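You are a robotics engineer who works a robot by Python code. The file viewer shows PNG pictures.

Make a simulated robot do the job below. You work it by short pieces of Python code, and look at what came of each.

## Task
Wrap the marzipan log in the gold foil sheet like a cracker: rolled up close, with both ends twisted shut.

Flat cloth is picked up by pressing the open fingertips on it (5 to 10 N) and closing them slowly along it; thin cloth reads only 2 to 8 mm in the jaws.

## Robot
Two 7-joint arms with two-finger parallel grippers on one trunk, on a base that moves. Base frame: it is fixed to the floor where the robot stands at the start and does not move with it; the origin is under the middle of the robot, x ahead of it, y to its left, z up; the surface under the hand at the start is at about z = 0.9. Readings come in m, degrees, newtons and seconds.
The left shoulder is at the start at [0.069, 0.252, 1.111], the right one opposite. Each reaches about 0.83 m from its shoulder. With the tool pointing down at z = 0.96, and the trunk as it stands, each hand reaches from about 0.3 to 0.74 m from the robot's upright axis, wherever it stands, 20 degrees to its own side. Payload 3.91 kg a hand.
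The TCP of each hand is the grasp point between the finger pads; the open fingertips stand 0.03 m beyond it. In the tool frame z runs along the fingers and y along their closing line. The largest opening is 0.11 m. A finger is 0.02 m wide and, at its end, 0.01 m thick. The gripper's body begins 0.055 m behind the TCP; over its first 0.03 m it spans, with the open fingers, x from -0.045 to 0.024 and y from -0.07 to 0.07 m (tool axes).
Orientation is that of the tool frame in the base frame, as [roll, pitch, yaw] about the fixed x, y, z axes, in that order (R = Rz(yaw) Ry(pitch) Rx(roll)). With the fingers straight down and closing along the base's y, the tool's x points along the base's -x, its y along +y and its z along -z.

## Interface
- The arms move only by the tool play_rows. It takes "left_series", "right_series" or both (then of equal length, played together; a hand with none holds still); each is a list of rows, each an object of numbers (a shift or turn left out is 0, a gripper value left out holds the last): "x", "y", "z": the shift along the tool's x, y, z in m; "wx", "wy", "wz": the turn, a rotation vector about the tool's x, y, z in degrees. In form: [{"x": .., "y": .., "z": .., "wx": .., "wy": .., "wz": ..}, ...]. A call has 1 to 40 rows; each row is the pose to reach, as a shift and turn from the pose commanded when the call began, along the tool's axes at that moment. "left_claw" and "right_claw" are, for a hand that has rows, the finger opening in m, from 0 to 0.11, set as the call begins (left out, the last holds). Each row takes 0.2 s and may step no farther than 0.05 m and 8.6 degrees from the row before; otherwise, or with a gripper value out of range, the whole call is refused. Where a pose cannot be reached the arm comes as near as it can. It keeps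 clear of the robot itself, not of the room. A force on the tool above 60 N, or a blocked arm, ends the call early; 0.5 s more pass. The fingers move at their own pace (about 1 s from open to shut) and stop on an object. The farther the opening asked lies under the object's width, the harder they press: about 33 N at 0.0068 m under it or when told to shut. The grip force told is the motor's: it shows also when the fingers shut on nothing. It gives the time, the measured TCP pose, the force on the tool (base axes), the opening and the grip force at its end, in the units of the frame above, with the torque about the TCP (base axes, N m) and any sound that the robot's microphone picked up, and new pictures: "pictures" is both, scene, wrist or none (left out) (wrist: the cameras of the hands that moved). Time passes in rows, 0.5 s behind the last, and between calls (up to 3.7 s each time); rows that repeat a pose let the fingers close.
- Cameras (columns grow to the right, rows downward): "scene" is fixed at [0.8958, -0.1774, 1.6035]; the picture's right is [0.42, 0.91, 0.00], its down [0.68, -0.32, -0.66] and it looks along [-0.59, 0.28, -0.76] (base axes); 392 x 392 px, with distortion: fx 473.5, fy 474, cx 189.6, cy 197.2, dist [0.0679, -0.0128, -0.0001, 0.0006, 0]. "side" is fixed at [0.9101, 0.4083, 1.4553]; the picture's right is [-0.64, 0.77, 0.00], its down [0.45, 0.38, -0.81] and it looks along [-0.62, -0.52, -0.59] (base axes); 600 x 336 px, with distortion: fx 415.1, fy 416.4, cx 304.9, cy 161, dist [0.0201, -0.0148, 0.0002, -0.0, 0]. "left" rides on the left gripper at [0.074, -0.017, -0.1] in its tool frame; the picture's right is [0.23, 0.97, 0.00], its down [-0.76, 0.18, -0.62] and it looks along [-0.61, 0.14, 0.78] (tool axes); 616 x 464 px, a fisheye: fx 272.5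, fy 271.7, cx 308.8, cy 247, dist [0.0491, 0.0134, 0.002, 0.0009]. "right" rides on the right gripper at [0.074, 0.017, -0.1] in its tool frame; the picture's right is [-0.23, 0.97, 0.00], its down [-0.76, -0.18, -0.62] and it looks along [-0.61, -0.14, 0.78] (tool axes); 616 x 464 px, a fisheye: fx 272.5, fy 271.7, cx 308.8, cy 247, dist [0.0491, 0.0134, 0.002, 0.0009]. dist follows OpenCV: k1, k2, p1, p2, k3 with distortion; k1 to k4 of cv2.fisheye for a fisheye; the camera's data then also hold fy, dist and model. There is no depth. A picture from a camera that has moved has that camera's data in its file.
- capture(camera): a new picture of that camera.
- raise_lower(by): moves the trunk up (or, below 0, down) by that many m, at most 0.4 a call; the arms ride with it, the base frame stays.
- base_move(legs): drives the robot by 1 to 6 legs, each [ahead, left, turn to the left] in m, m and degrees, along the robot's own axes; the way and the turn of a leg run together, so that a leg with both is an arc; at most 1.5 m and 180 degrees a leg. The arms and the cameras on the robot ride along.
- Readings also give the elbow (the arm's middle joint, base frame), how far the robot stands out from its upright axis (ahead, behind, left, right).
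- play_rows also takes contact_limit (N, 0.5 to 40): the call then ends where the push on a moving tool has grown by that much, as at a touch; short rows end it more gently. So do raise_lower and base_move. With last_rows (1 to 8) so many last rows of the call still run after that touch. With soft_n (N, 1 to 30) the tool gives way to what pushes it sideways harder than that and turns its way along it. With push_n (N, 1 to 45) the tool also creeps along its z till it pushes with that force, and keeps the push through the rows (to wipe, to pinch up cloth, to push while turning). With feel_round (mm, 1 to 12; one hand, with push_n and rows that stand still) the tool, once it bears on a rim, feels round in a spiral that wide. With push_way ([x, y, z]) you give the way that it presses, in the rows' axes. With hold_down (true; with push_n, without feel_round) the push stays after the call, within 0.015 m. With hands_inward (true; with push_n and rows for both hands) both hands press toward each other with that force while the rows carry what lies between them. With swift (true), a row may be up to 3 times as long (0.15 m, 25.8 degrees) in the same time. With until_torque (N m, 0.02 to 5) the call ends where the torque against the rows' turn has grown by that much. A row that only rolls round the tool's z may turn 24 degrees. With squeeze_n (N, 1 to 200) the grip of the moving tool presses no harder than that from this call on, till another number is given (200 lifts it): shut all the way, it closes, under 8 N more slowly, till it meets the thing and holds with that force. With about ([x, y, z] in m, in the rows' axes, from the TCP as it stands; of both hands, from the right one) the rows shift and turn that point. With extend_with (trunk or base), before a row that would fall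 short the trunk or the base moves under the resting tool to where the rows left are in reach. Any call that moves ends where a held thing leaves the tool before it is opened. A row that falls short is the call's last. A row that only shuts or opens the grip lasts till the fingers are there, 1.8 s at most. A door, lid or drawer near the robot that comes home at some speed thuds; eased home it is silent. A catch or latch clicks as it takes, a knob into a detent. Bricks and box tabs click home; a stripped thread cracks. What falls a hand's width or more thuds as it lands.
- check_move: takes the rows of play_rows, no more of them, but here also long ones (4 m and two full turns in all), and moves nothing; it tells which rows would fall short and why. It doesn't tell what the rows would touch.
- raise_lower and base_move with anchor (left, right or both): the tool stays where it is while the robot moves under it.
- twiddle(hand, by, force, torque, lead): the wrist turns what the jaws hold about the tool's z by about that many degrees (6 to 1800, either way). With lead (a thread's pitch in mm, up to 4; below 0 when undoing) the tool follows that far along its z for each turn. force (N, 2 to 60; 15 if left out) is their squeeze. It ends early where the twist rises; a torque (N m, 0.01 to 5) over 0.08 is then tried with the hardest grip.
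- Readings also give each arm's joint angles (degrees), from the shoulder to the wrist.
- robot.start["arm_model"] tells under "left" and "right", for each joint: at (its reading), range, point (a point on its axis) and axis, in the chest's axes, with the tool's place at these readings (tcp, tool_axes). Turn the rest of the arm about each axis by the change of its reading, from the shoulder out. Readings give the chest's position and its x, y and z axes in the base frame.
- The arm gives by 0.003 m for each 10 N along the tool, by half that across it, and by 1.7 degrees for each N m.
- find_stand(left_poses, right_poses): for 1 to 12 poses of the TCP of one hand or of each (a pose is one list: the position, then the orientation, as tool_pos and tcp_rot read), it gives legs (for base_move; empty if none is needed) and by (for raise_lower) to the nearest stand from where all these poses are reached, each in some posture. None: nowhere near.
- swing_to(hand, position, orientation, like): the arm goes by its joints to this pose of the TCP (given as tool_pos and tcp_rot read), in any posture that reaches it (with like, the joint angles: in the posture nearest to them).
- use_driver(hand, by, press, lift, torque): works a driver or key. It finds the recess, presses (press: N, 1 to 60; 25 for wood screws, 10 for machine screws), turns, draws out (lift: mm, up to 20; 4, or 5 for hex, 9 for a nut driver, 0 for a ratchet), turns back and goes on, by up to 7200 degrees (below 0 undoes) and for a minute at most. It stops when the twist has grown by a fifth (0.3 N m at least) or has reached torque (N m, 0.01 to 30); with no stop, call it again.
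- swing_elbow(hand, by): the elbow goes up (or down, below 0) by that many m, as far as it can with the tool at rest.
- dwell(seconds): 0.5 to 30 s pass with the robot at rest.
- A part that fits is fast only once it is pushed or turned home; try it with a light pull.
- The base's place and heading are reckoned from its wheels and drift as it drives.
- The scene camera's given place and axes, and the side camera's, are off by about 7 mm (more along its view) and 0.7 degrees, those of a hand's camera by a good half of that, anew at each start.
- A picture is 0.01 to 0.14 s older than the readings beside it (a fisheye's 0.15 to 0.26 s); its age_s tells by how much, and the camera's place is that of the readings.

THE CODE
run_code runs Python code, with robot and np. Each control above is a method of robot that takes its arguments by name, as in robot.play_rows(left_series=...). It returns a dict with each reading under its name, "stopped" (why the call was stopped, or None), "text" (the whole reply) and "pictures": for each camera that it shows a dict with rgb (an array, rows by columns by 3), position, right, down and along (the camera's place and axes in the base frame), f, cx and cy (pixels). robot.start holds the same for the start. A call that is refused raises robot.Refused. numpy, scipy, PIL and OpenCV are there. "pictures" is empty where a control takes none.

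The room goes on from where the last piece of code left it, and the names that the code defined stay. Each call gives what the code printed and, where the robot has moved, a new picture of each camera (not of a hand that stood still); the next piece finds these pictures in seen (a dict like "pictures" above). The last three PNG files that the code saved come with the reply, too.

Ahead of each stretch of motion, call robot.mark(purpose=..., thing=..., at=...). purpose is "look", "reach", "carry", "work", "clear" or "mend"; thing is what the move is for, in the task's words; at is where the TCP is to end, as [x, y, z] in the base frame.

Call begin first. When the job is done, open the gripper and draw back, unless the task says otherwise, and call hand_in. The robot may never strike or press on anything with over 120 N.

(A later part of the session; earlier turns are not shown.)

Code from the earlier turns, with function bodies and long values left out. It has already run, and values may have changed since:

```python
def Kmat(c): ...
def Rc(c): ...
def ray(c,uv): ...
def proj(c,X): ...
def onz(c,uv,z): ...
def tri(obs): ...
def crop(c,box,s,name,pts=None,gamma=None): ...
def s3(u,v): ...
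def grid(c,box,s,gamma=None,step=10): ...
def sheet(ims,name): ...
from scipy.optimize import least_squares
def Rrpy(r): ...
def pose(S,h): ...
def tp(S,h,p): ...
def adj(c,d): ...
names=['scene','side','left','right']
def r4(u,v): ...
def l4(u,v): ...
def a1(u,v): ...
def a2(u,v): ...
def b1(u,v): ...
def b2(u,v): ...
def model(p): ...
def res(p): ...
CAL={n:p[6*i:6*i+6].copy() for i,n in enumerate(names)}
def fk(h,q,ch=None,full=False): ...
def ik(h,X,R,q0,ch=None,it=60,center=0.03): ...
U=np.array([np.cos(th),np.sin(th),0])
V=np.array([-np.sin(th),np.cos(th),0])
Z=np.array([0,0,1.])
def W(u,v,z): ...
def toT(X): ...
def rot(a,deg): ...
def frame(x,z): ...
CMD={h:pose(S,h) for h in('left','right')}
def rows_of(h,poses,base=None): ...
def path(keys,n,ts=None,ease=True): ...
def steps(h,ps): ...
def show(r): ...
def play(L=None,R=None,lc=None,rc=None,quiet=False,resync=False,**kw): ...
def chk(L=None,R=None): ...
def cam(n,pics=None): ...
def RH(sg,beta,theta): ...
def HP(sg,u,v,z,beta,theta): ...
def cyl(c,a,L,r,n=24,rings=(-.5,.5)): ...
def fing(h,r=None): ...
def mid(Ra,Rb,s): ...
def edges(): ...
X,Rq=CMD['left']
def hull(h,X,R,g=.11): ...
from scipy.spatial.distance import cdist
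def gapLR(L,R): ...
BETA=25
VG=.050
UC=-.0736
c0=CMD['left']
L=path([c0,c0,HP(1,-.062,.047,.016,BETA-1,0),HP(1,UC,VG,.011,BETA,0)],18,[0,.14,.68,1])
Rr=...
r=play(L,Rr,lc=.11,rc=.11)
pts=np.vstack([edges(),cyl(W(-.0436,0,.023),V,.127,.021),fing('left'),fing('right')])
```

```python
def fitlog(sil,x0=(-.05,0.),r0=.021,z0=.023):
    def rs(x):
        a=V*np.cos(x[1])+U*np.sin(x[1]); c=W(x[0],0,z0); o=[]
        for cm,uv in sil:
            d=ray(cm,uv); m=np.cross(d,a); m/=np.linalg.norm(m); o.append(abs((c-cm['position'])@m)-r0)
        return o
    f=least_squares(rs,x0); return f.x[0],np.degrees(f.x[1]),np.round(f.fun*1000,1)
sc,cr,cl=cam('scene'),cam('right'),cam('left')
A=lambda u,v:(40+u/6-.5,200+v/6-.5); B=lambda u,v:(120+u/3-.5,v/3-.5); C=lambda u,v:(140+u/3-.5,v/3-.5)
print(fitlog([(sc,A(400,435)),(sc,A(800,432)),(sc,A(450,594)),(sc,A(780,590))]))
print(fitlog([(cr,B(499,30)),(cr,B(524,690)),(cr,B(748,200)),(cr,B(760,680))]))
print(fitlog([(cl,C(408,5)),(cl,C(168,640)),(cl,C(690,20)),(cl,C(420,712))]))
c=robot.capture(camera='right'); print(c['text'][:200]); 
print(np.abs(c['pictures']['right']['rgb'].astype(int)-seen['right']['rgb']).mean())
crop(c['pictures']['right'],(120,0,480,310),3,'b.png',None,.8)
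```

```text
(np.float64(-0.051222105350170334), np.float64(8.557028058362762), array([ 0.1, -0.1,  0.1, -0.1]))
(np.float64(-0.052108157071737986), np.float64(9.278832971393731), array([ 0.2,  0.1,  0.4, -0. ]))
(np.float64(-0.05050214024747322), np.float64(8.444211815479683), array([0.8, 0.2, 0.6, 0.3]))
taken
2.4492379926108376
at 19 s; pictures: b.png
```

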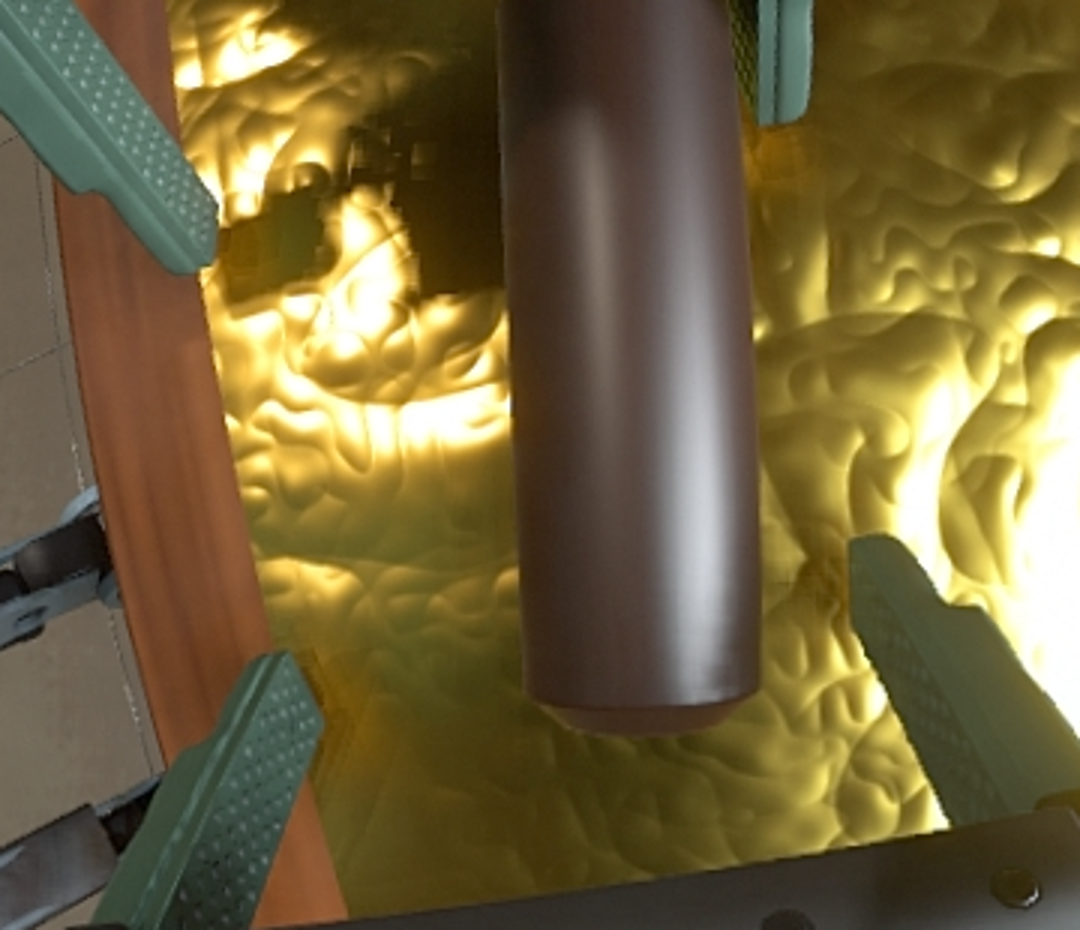

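```python
def way(h,d=-Z): return [float(x) for x in CMD[h][1].T@d]
robot.mark(purpose='work',thing='foil sheet',at=[float(x) for x in HP(1,UC,VG,.006,BETA,0)[0]])
r=play(L=[CMD['left']]*4,push_n=6,push_way=way('left'),hold_down=True,resync=True); print(r['text'][:330])
robot.mark(purpose='mend',thing='marzipan log',at=[float(x) for x in HP(-1,UC,VG,.011,BETA,0)[0]])
a=path([CMD['right'],HP(-1,-.03,VG,.012,BETA,0),HP(-1,-.007,VG,.012,BETA,0)],11,[0,.45,1])
b=path([a[-1],HP(-1,UC,VG,.0095,BETA,0)],7)
r=play(R=a+b)
```

```text
t 19.7 stopped None
left tcp [ 0.4928 -0.0063  0.9328] tipT [-0.0735  0.0503  0.0076] rpy [-180.0, -24.8, -106.0] F [0.7, -0.1, 5.7] M [0.01, 0.08, 0.01] gap 0.1101 0.1 q [121.4, 22.1, -95.6, 93.6, -72.4, 65.2, -38.6]
right tcp [ 0.4567 -0.1281  0.9356] tipT [-0.0742 -0.0511  0.0105] rpy [179.6, -25.6, 74.4] F [-0.1, 0.8, 0.2] M [0.0, 0.02, 0.01] gap 0.1098 0.0 q [119.4, 49.8, -92.5, 120.8, -89.2, 62.7, -3.7]
time_s: 19.7
left_tool_pos: [0.4928, -0.0063, 0.9328]
left_tcp_rot: [-180.0, -24.8, -106.0]
left_contact_force: [0.7, -0.1, 5.7]
left_mean force: [0.09, 0.65, 3.43]
left_still pressing with: 6
left_moment: [0.01, 0.08, 0.01]
left_finger_gap: 0.1101
left_gripper_force: 0.1
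left_joint angles: [121.4, 22.1, -95.6, 93.6, -72.4, 65.2
t 23.8 stopped None
left tcp [ 0.4929 -0.0064  0.9328] tipT [-0.0733  0.0503  0.0076] rpy [-180.0, -24.8, -105.9] F [0.4, 0.5, 4.5] M [0.03, 0.09, 0.01] gap 0.11 0.0 q [121.4, 22.1, -95.6, 93.6, -72.4, 65.2, -38.6]
right tcp [ 0.458  -0.1264  0.9336] tipT [-0.0735 -0.0491  0.0085] rpy [179.6, -25.6, 74.4] F [0.3, -0.4, 0.6] M [-0.01, 0.01, 0.04] gap 0.1098 0.0 q [118.8, 49.5, -92.1, 120.6, -89.6, 62.8, -3.6]
at 24 s; pictures: scene, left, side
```

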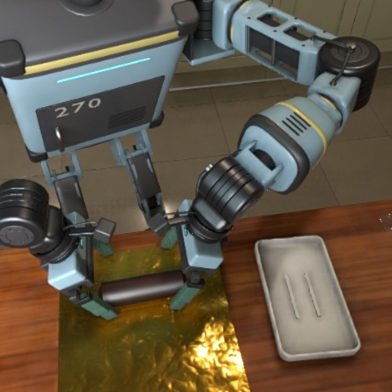

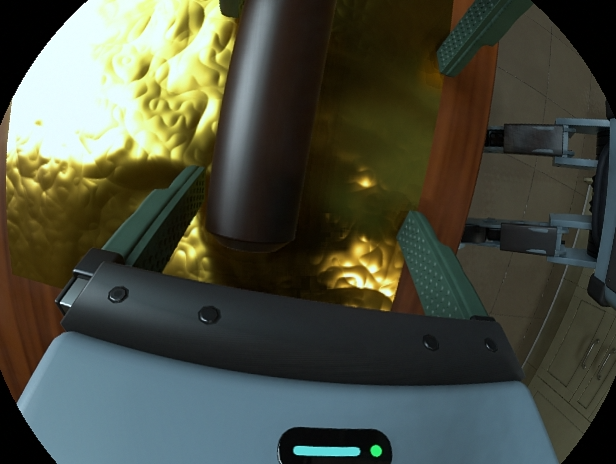

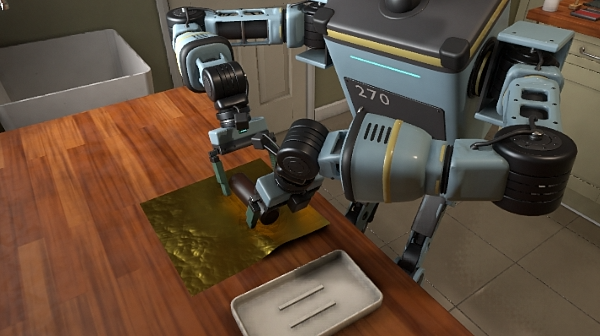

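```python
def cap(n): return adj(robot.capture(camera=n)['pictures'][n],CAL[n])
pts=np.vstack([edges(),cyl(W(-.0436,0,.023),V,.127,.021)])
crop(cam('scene'),(40,200,260,392),5,'a.png',pts,.7)
crop(cap('right'),(120,0,616,320),3,'b.png',pts,.8)
crop(cam('side'),(130,140,350,305),6,'c.png',pts,.6)
```

```text
at 24 s; pictures: a.png, b.png, c.png
```

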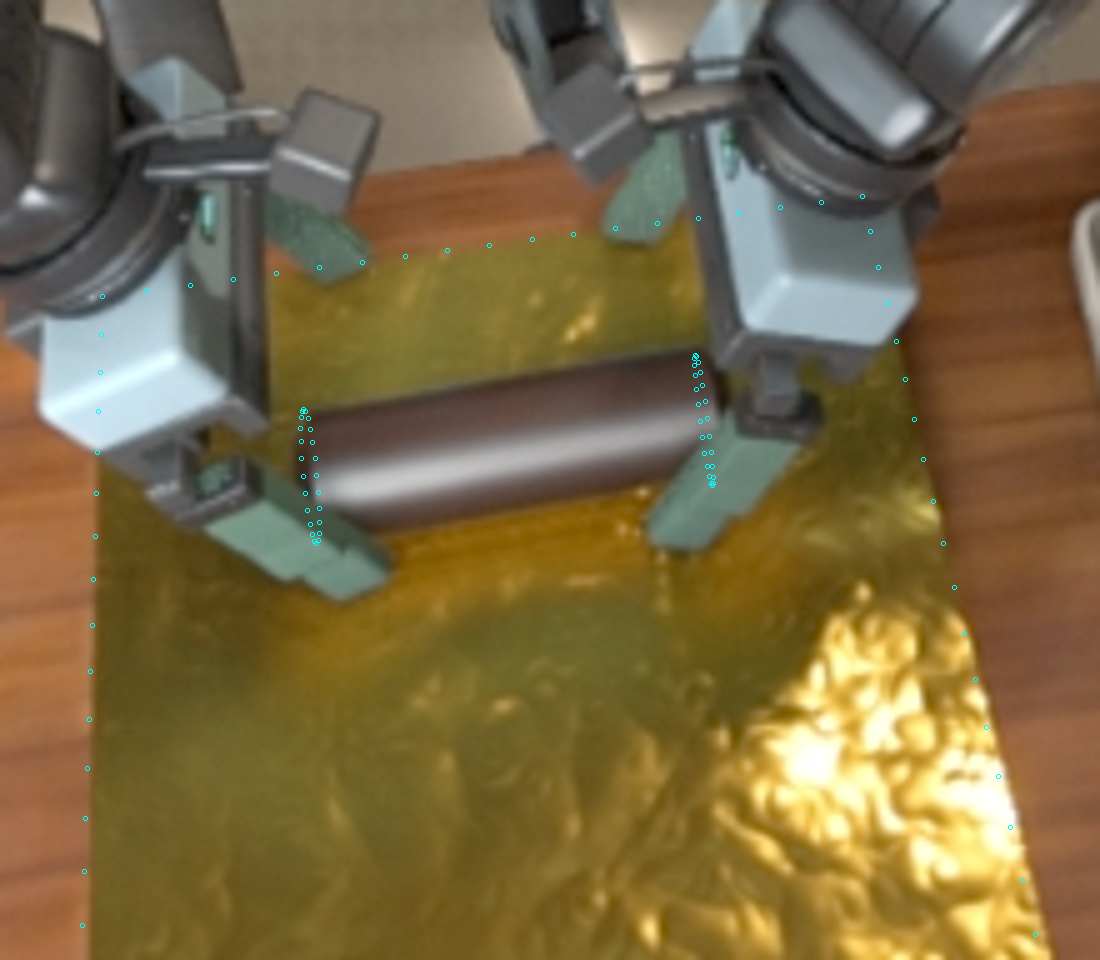

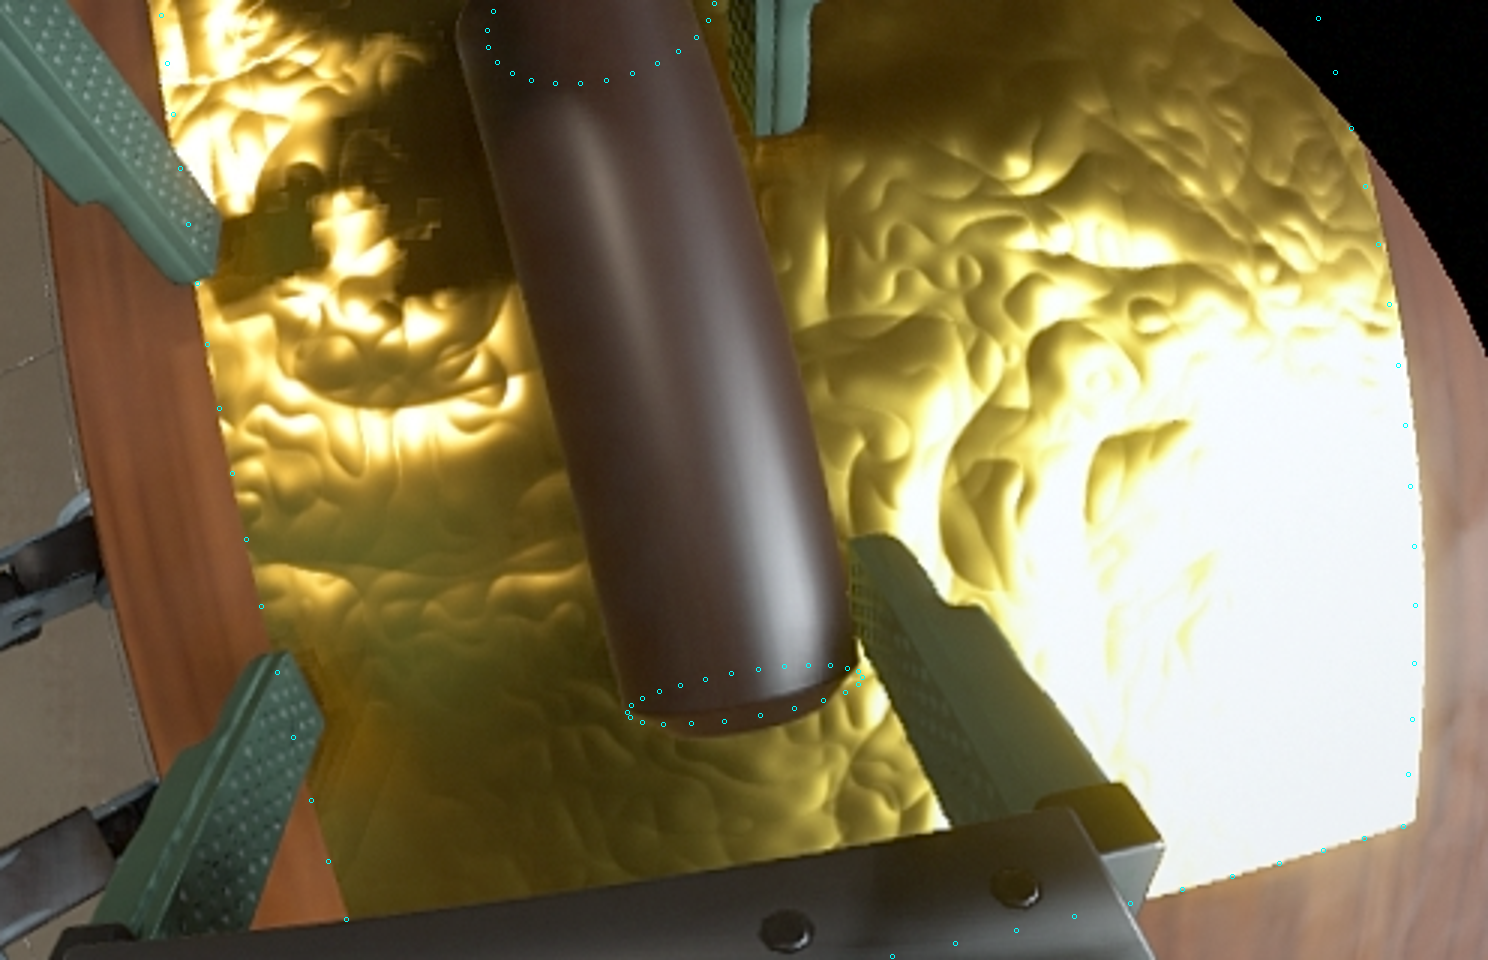

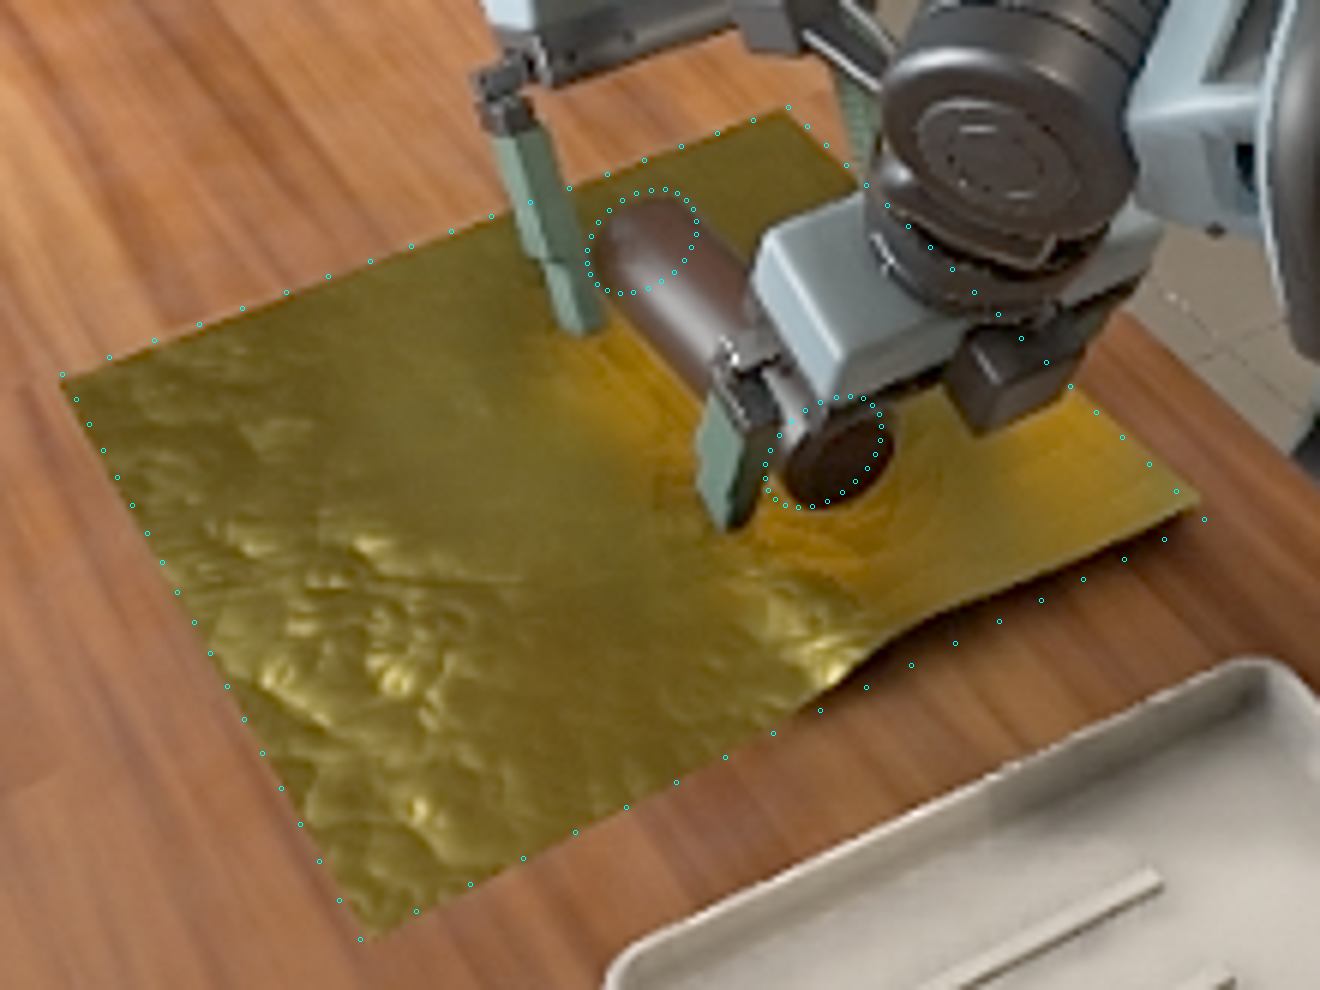

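```python
robot.mark(purpose='work',thing='near edge of the foil sheet',at=[float(x) for x in HP(1,-.042,VG,.0075,BETA,0)[0]])
print(way('left'),way('right'))
PW=[-np.sin(np.radians(25)),0,np.cos(np.radians(25))]; PW=[float(x) for x in PW]
r=play(R=[CMD['right']]*3,push_n=6,push_way=PW,hold_down=True,resync=True)
def closestep(g,du,n,push=6,sq=7):
    L=[(CMD['left'][0]+U*du*(i+1)/n,CMD['left'][1]) for i in range(n)]
    Rr=[(CMD['right'][0]+U*du*(i+1)/n,CMD['right'][1]) for i in range(n)]
    return play(L,Rr,lc=g,rc=g,push_n=push,push_way=PW,squeeze_n=sq,hold_down=True,resync=True)
r=closestep(.096,.007,2)
```

```text
[-0.41945208244617715, 1.1102230246251565e-16, 0.9077774785329087] [-0.42261826174069944, -2.7755575615628914e-17, 0.9063077870366503]
t 24.5 stopped None
left tcp [ 0.4929 -0.0064  0.9328] tipT [-0.0733  0.0503  0.0076] rpy [-179.9, -24.8, -105.9] F [-0.1, 1.1, 5.9] M [0.0, 0.08, 0.02] gap 0.11 0.1 q [121.4, 22.1, -95.6, 93.6, -72.4, 65.2, -38.6]
right tcp [ 0.4578 -0.128   0.9324] tipT [-0.0734 -0.0507  0.0074] rpy [179.9, -25.7, 74.5] F [0.7, -0.9, 5.9] M [0.05, 0.18, -0.02] gap 0.1097 0.0 q [118.4, 49.5, -92.1, 120.4, -89.6, 62.5, -3.9]
t 25.7 stopped None
left tcp [ 0.498  -0.0088  0.9322] tipT [-0.0677  0.0493  0.007 ] rpy [-179.9, -25.1, -105.8] F [-0.1, 0.2, 6.8] M [-0.03, 0.15, -0.01] gap 0.0953 1.1 q [121.0, 21.6, -95.3, 91.8, -72.1, 65.5, -39.8]
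right tcp [ 0.4633 -0.1276  0.9315] tipT [-0.0681 -0.0488  0.0064] rpy [179.9, -25.6, 74.0] F [-1.3, -0.3, 7.0] M [0.08, 0.07, -0.01] gap 0.0949 0.7 q [118.3, 49.3, -91.9, 119.0, -89.1, 62.7, -4.9]
at 26 s; pictures: scene, right, left, side
```

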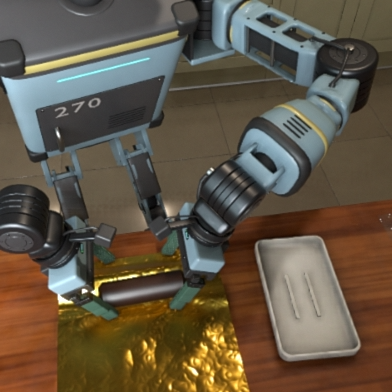

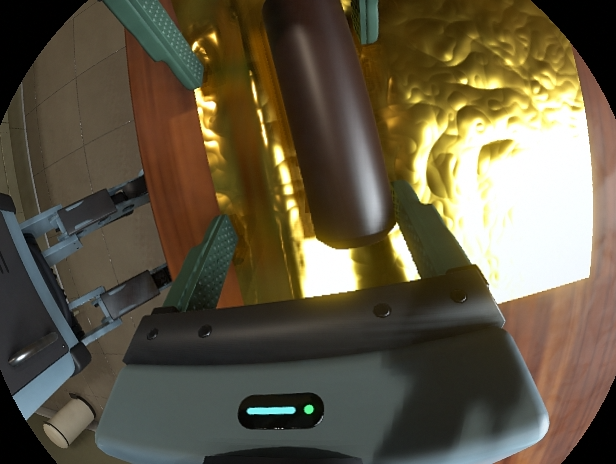

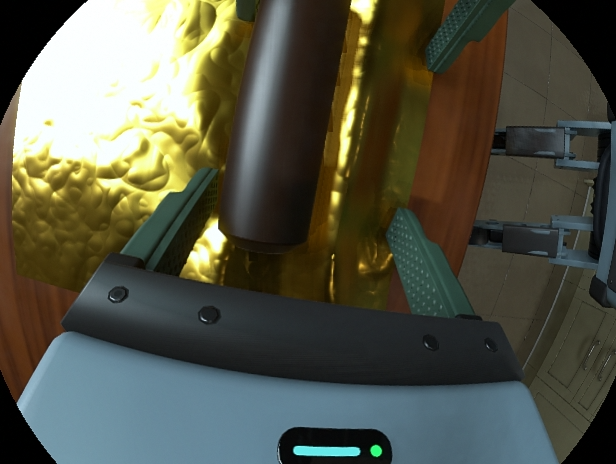

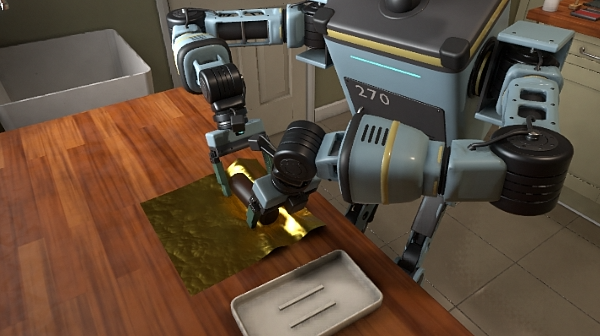

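```python
def views(pts=None):
    crop(cam('scene'),(30,190,260,392),5,'a.png',pts,.7)
    crop(cam('side'),(130,130,350,305),6,'c.png',pts,.6)
views()
```

```text
at 26 s; pictures: a.png, c.png
```

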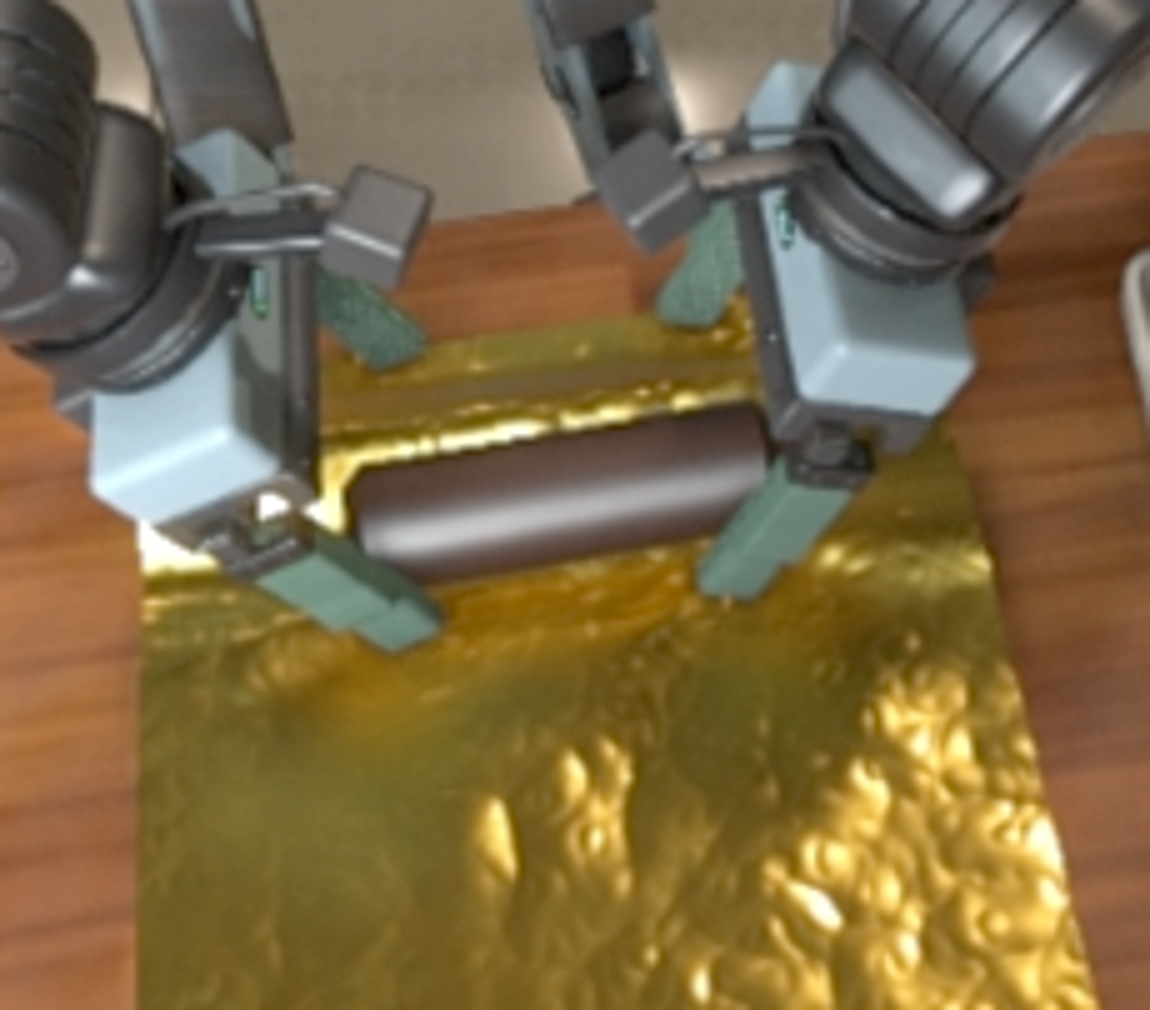

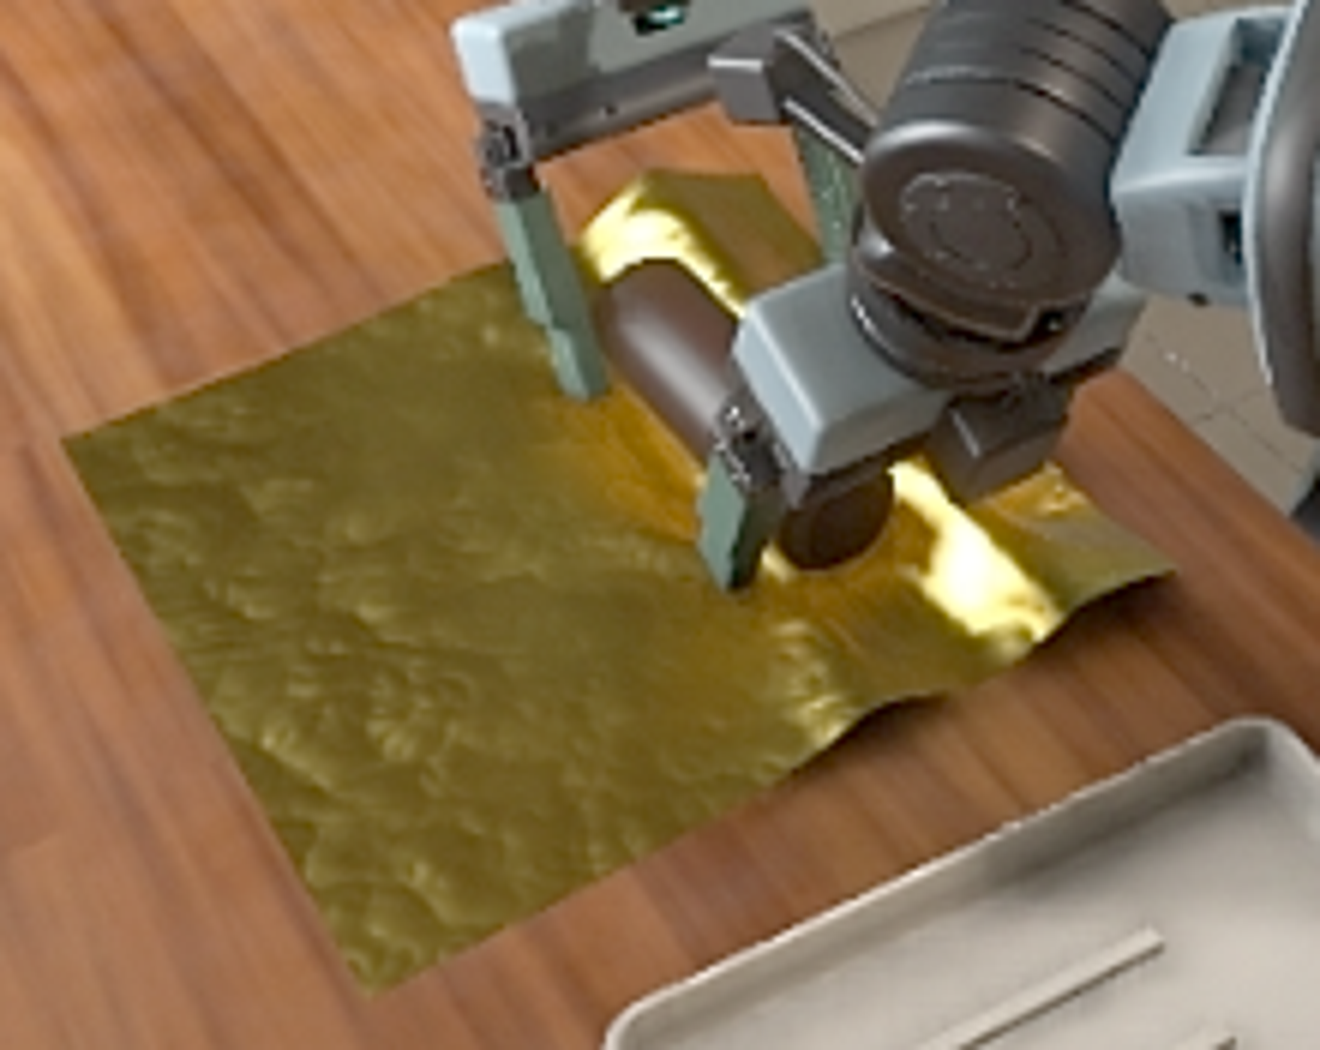

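```python
r=closestep(.079,.010,3)
r=closestep(.063,.0095,3)
views()
```

```text
t 27.2 stopped None
left tcp [ 0.5097 -0.0125  0.9322] tipT [-0.0554  0.0489  0.007 ] rpy [-179.9, -25.1, -105.8] F [-0.5, 0.7, 6.6] M [0.09, 0.13, 0.03] gap 0.0774 0.4 q [120.7, 20.3, -94.9, 88.9, -71.6, 66.3, -41.5]
right tcp [ 0.4743 -0.1302  0.9327] tipT [-0.0568 -0.0484  0.0076] rpy [179.9, -25.4, 74.1] F [-0.5, 0.7, 6.6] M [0.04, 0.05, -0.03] gap 0.0774 0.8 q [118.1, 48.9, -91.6, 116.9, -88.3, 63.1, -6.8]
t 28.9 stopped None
left tcp [ 0.5175 -0.0147  0.9313] tipT [-0.0473  0.049   0.0061] rpy [-179.9, -25.1, -105.8] F [-0.7, -1.0, 5.3] M [-0.03, 0.05, 0.0] gap 0.0614 0.1 q [120.4, 19.3, -94.6, 86.3, -71.2, 67.0, -42.9]
right tcp [ 0.4835 -0.1343  0.9313] tipT [-0.0469 -0.0497  0.0062] rpy [179.9, -25.5, 74.1] F [-0.5, 1.3, 6.7] M [0.04, 0.05, 0.03] gap 0.0609 0.3 q [117.9, 48.6, -91.3, 114.9, -87.6, 63.3, -8.7]
at 29 s; pictures: scene, right, left, side, a.png, c.png
```

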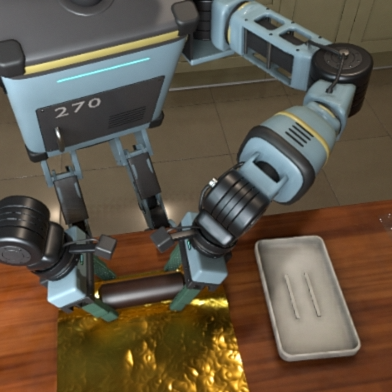

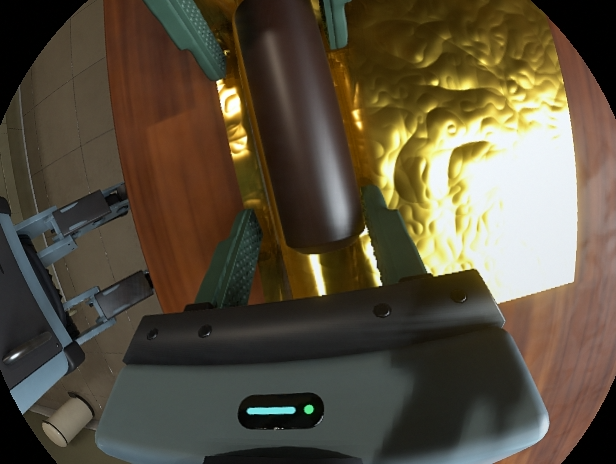

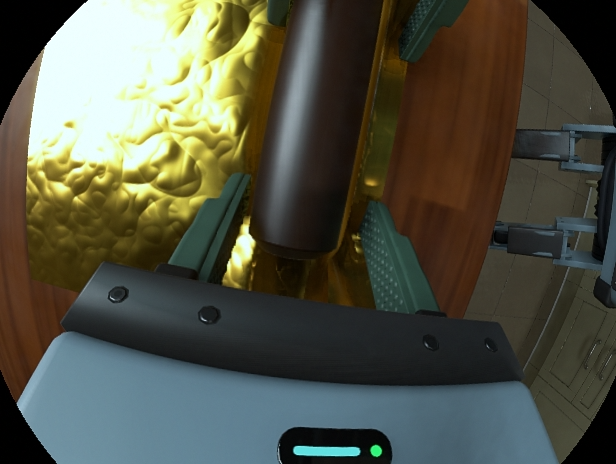

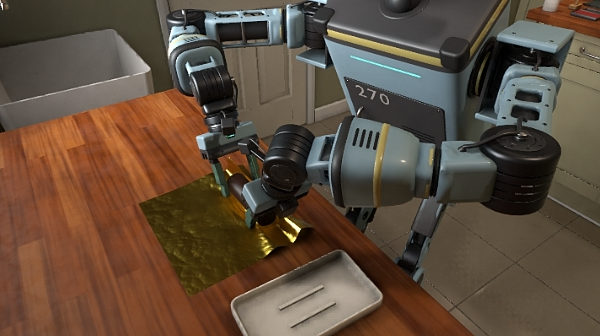

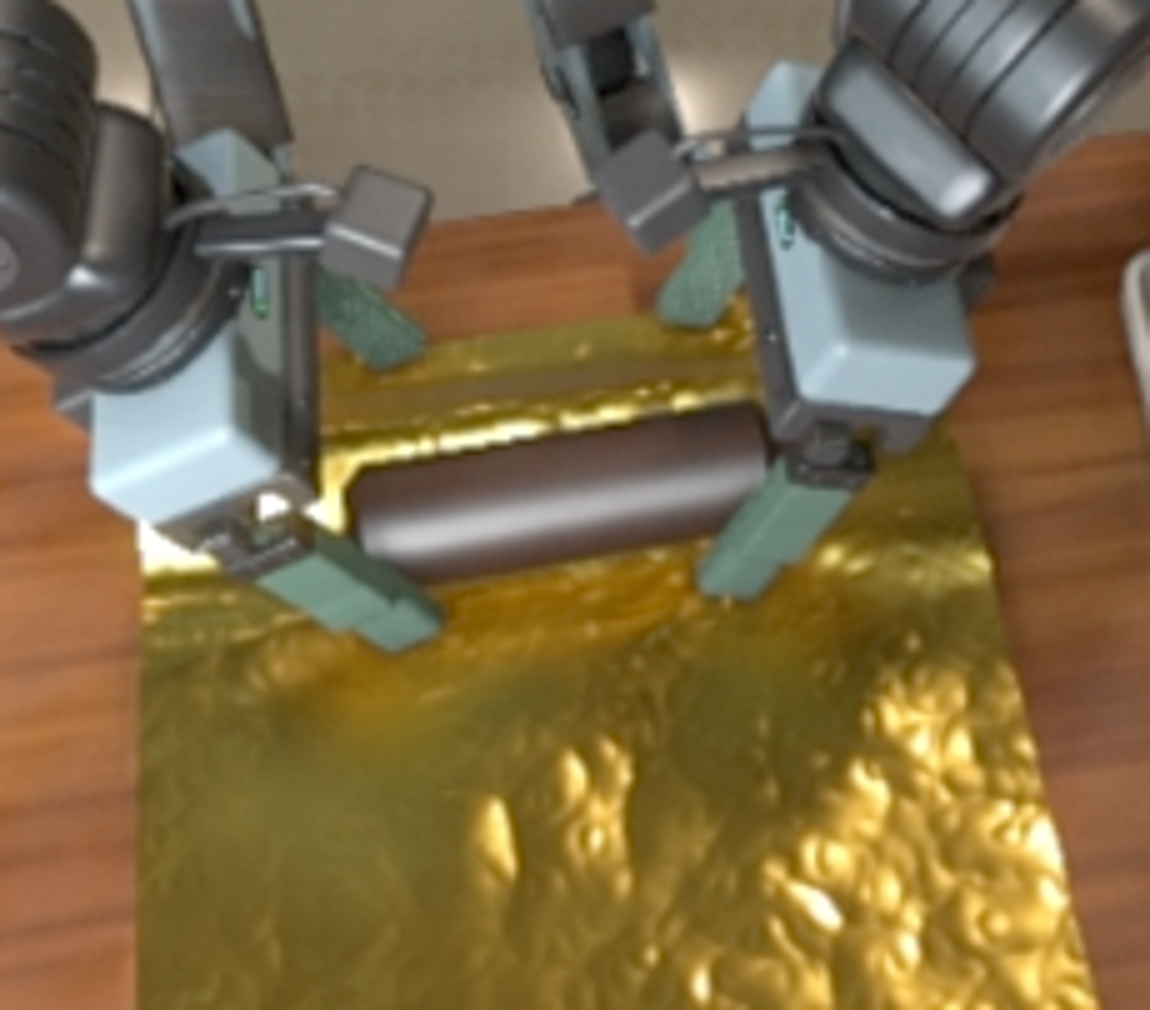

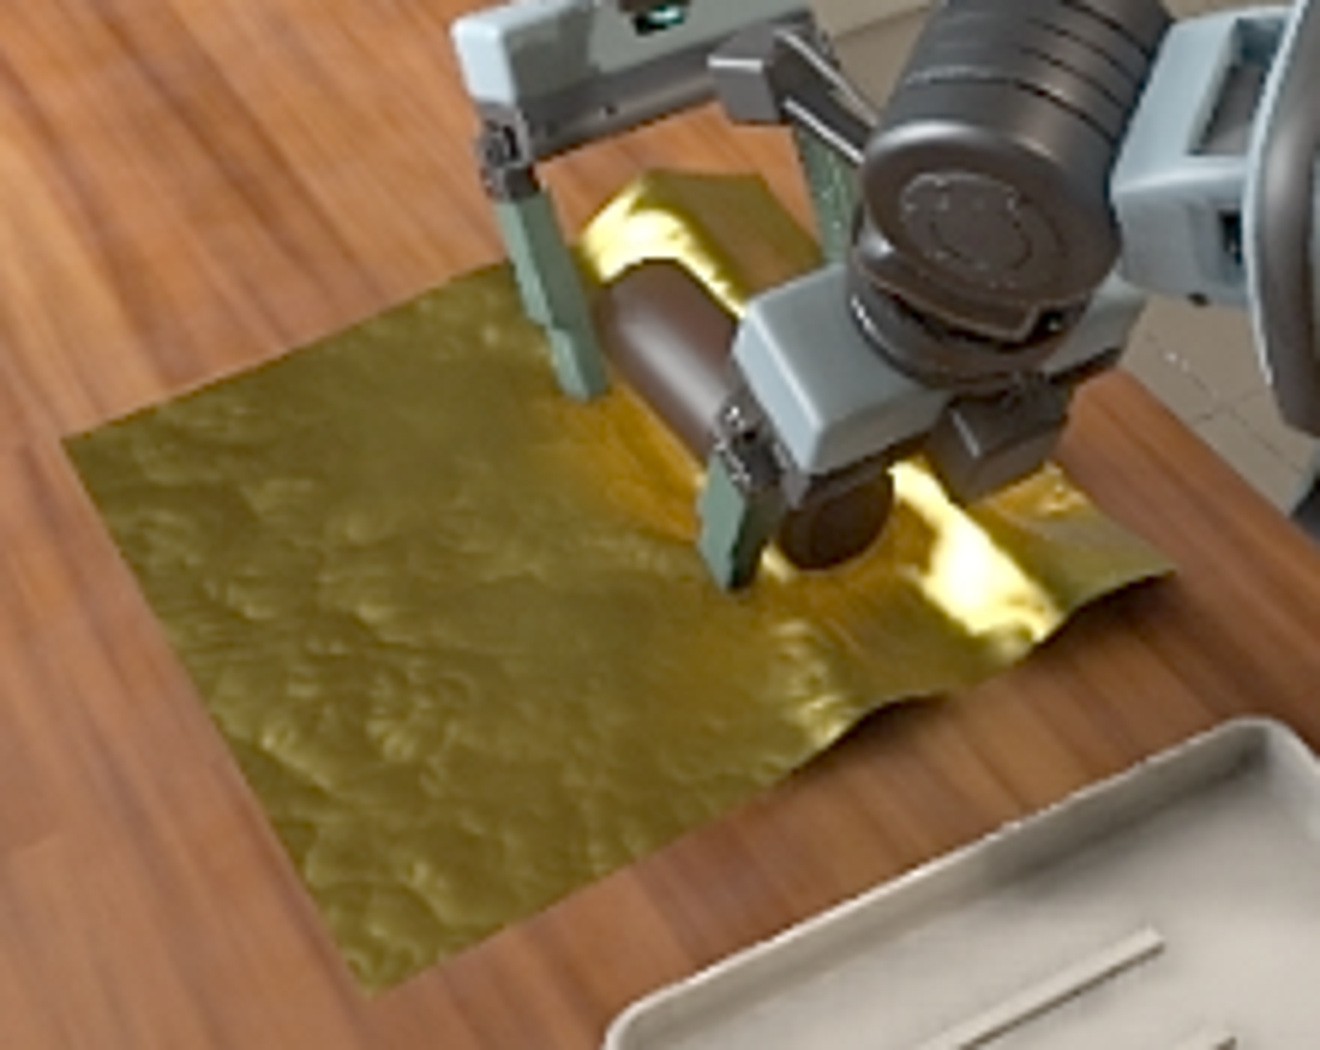

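```python
def views(pts=None,box=(130,130,350,305)):
    global VW
    VW={n:cap(n) for n in names}
    crop(VW['scene'],(30,190,260,392),5,'a.png',pts,.7)
    crop(VW['side'],box,6,'c.png',pts,.6)
    sheet([grid(VW['right'],(150,0,480,330),3,.7,50),grid(VW['left'],(150,0,480,330),3,.7,50)],'b.png')
views()
```

```text
at 29 s; pictures: a.png, c.png, b.png
```

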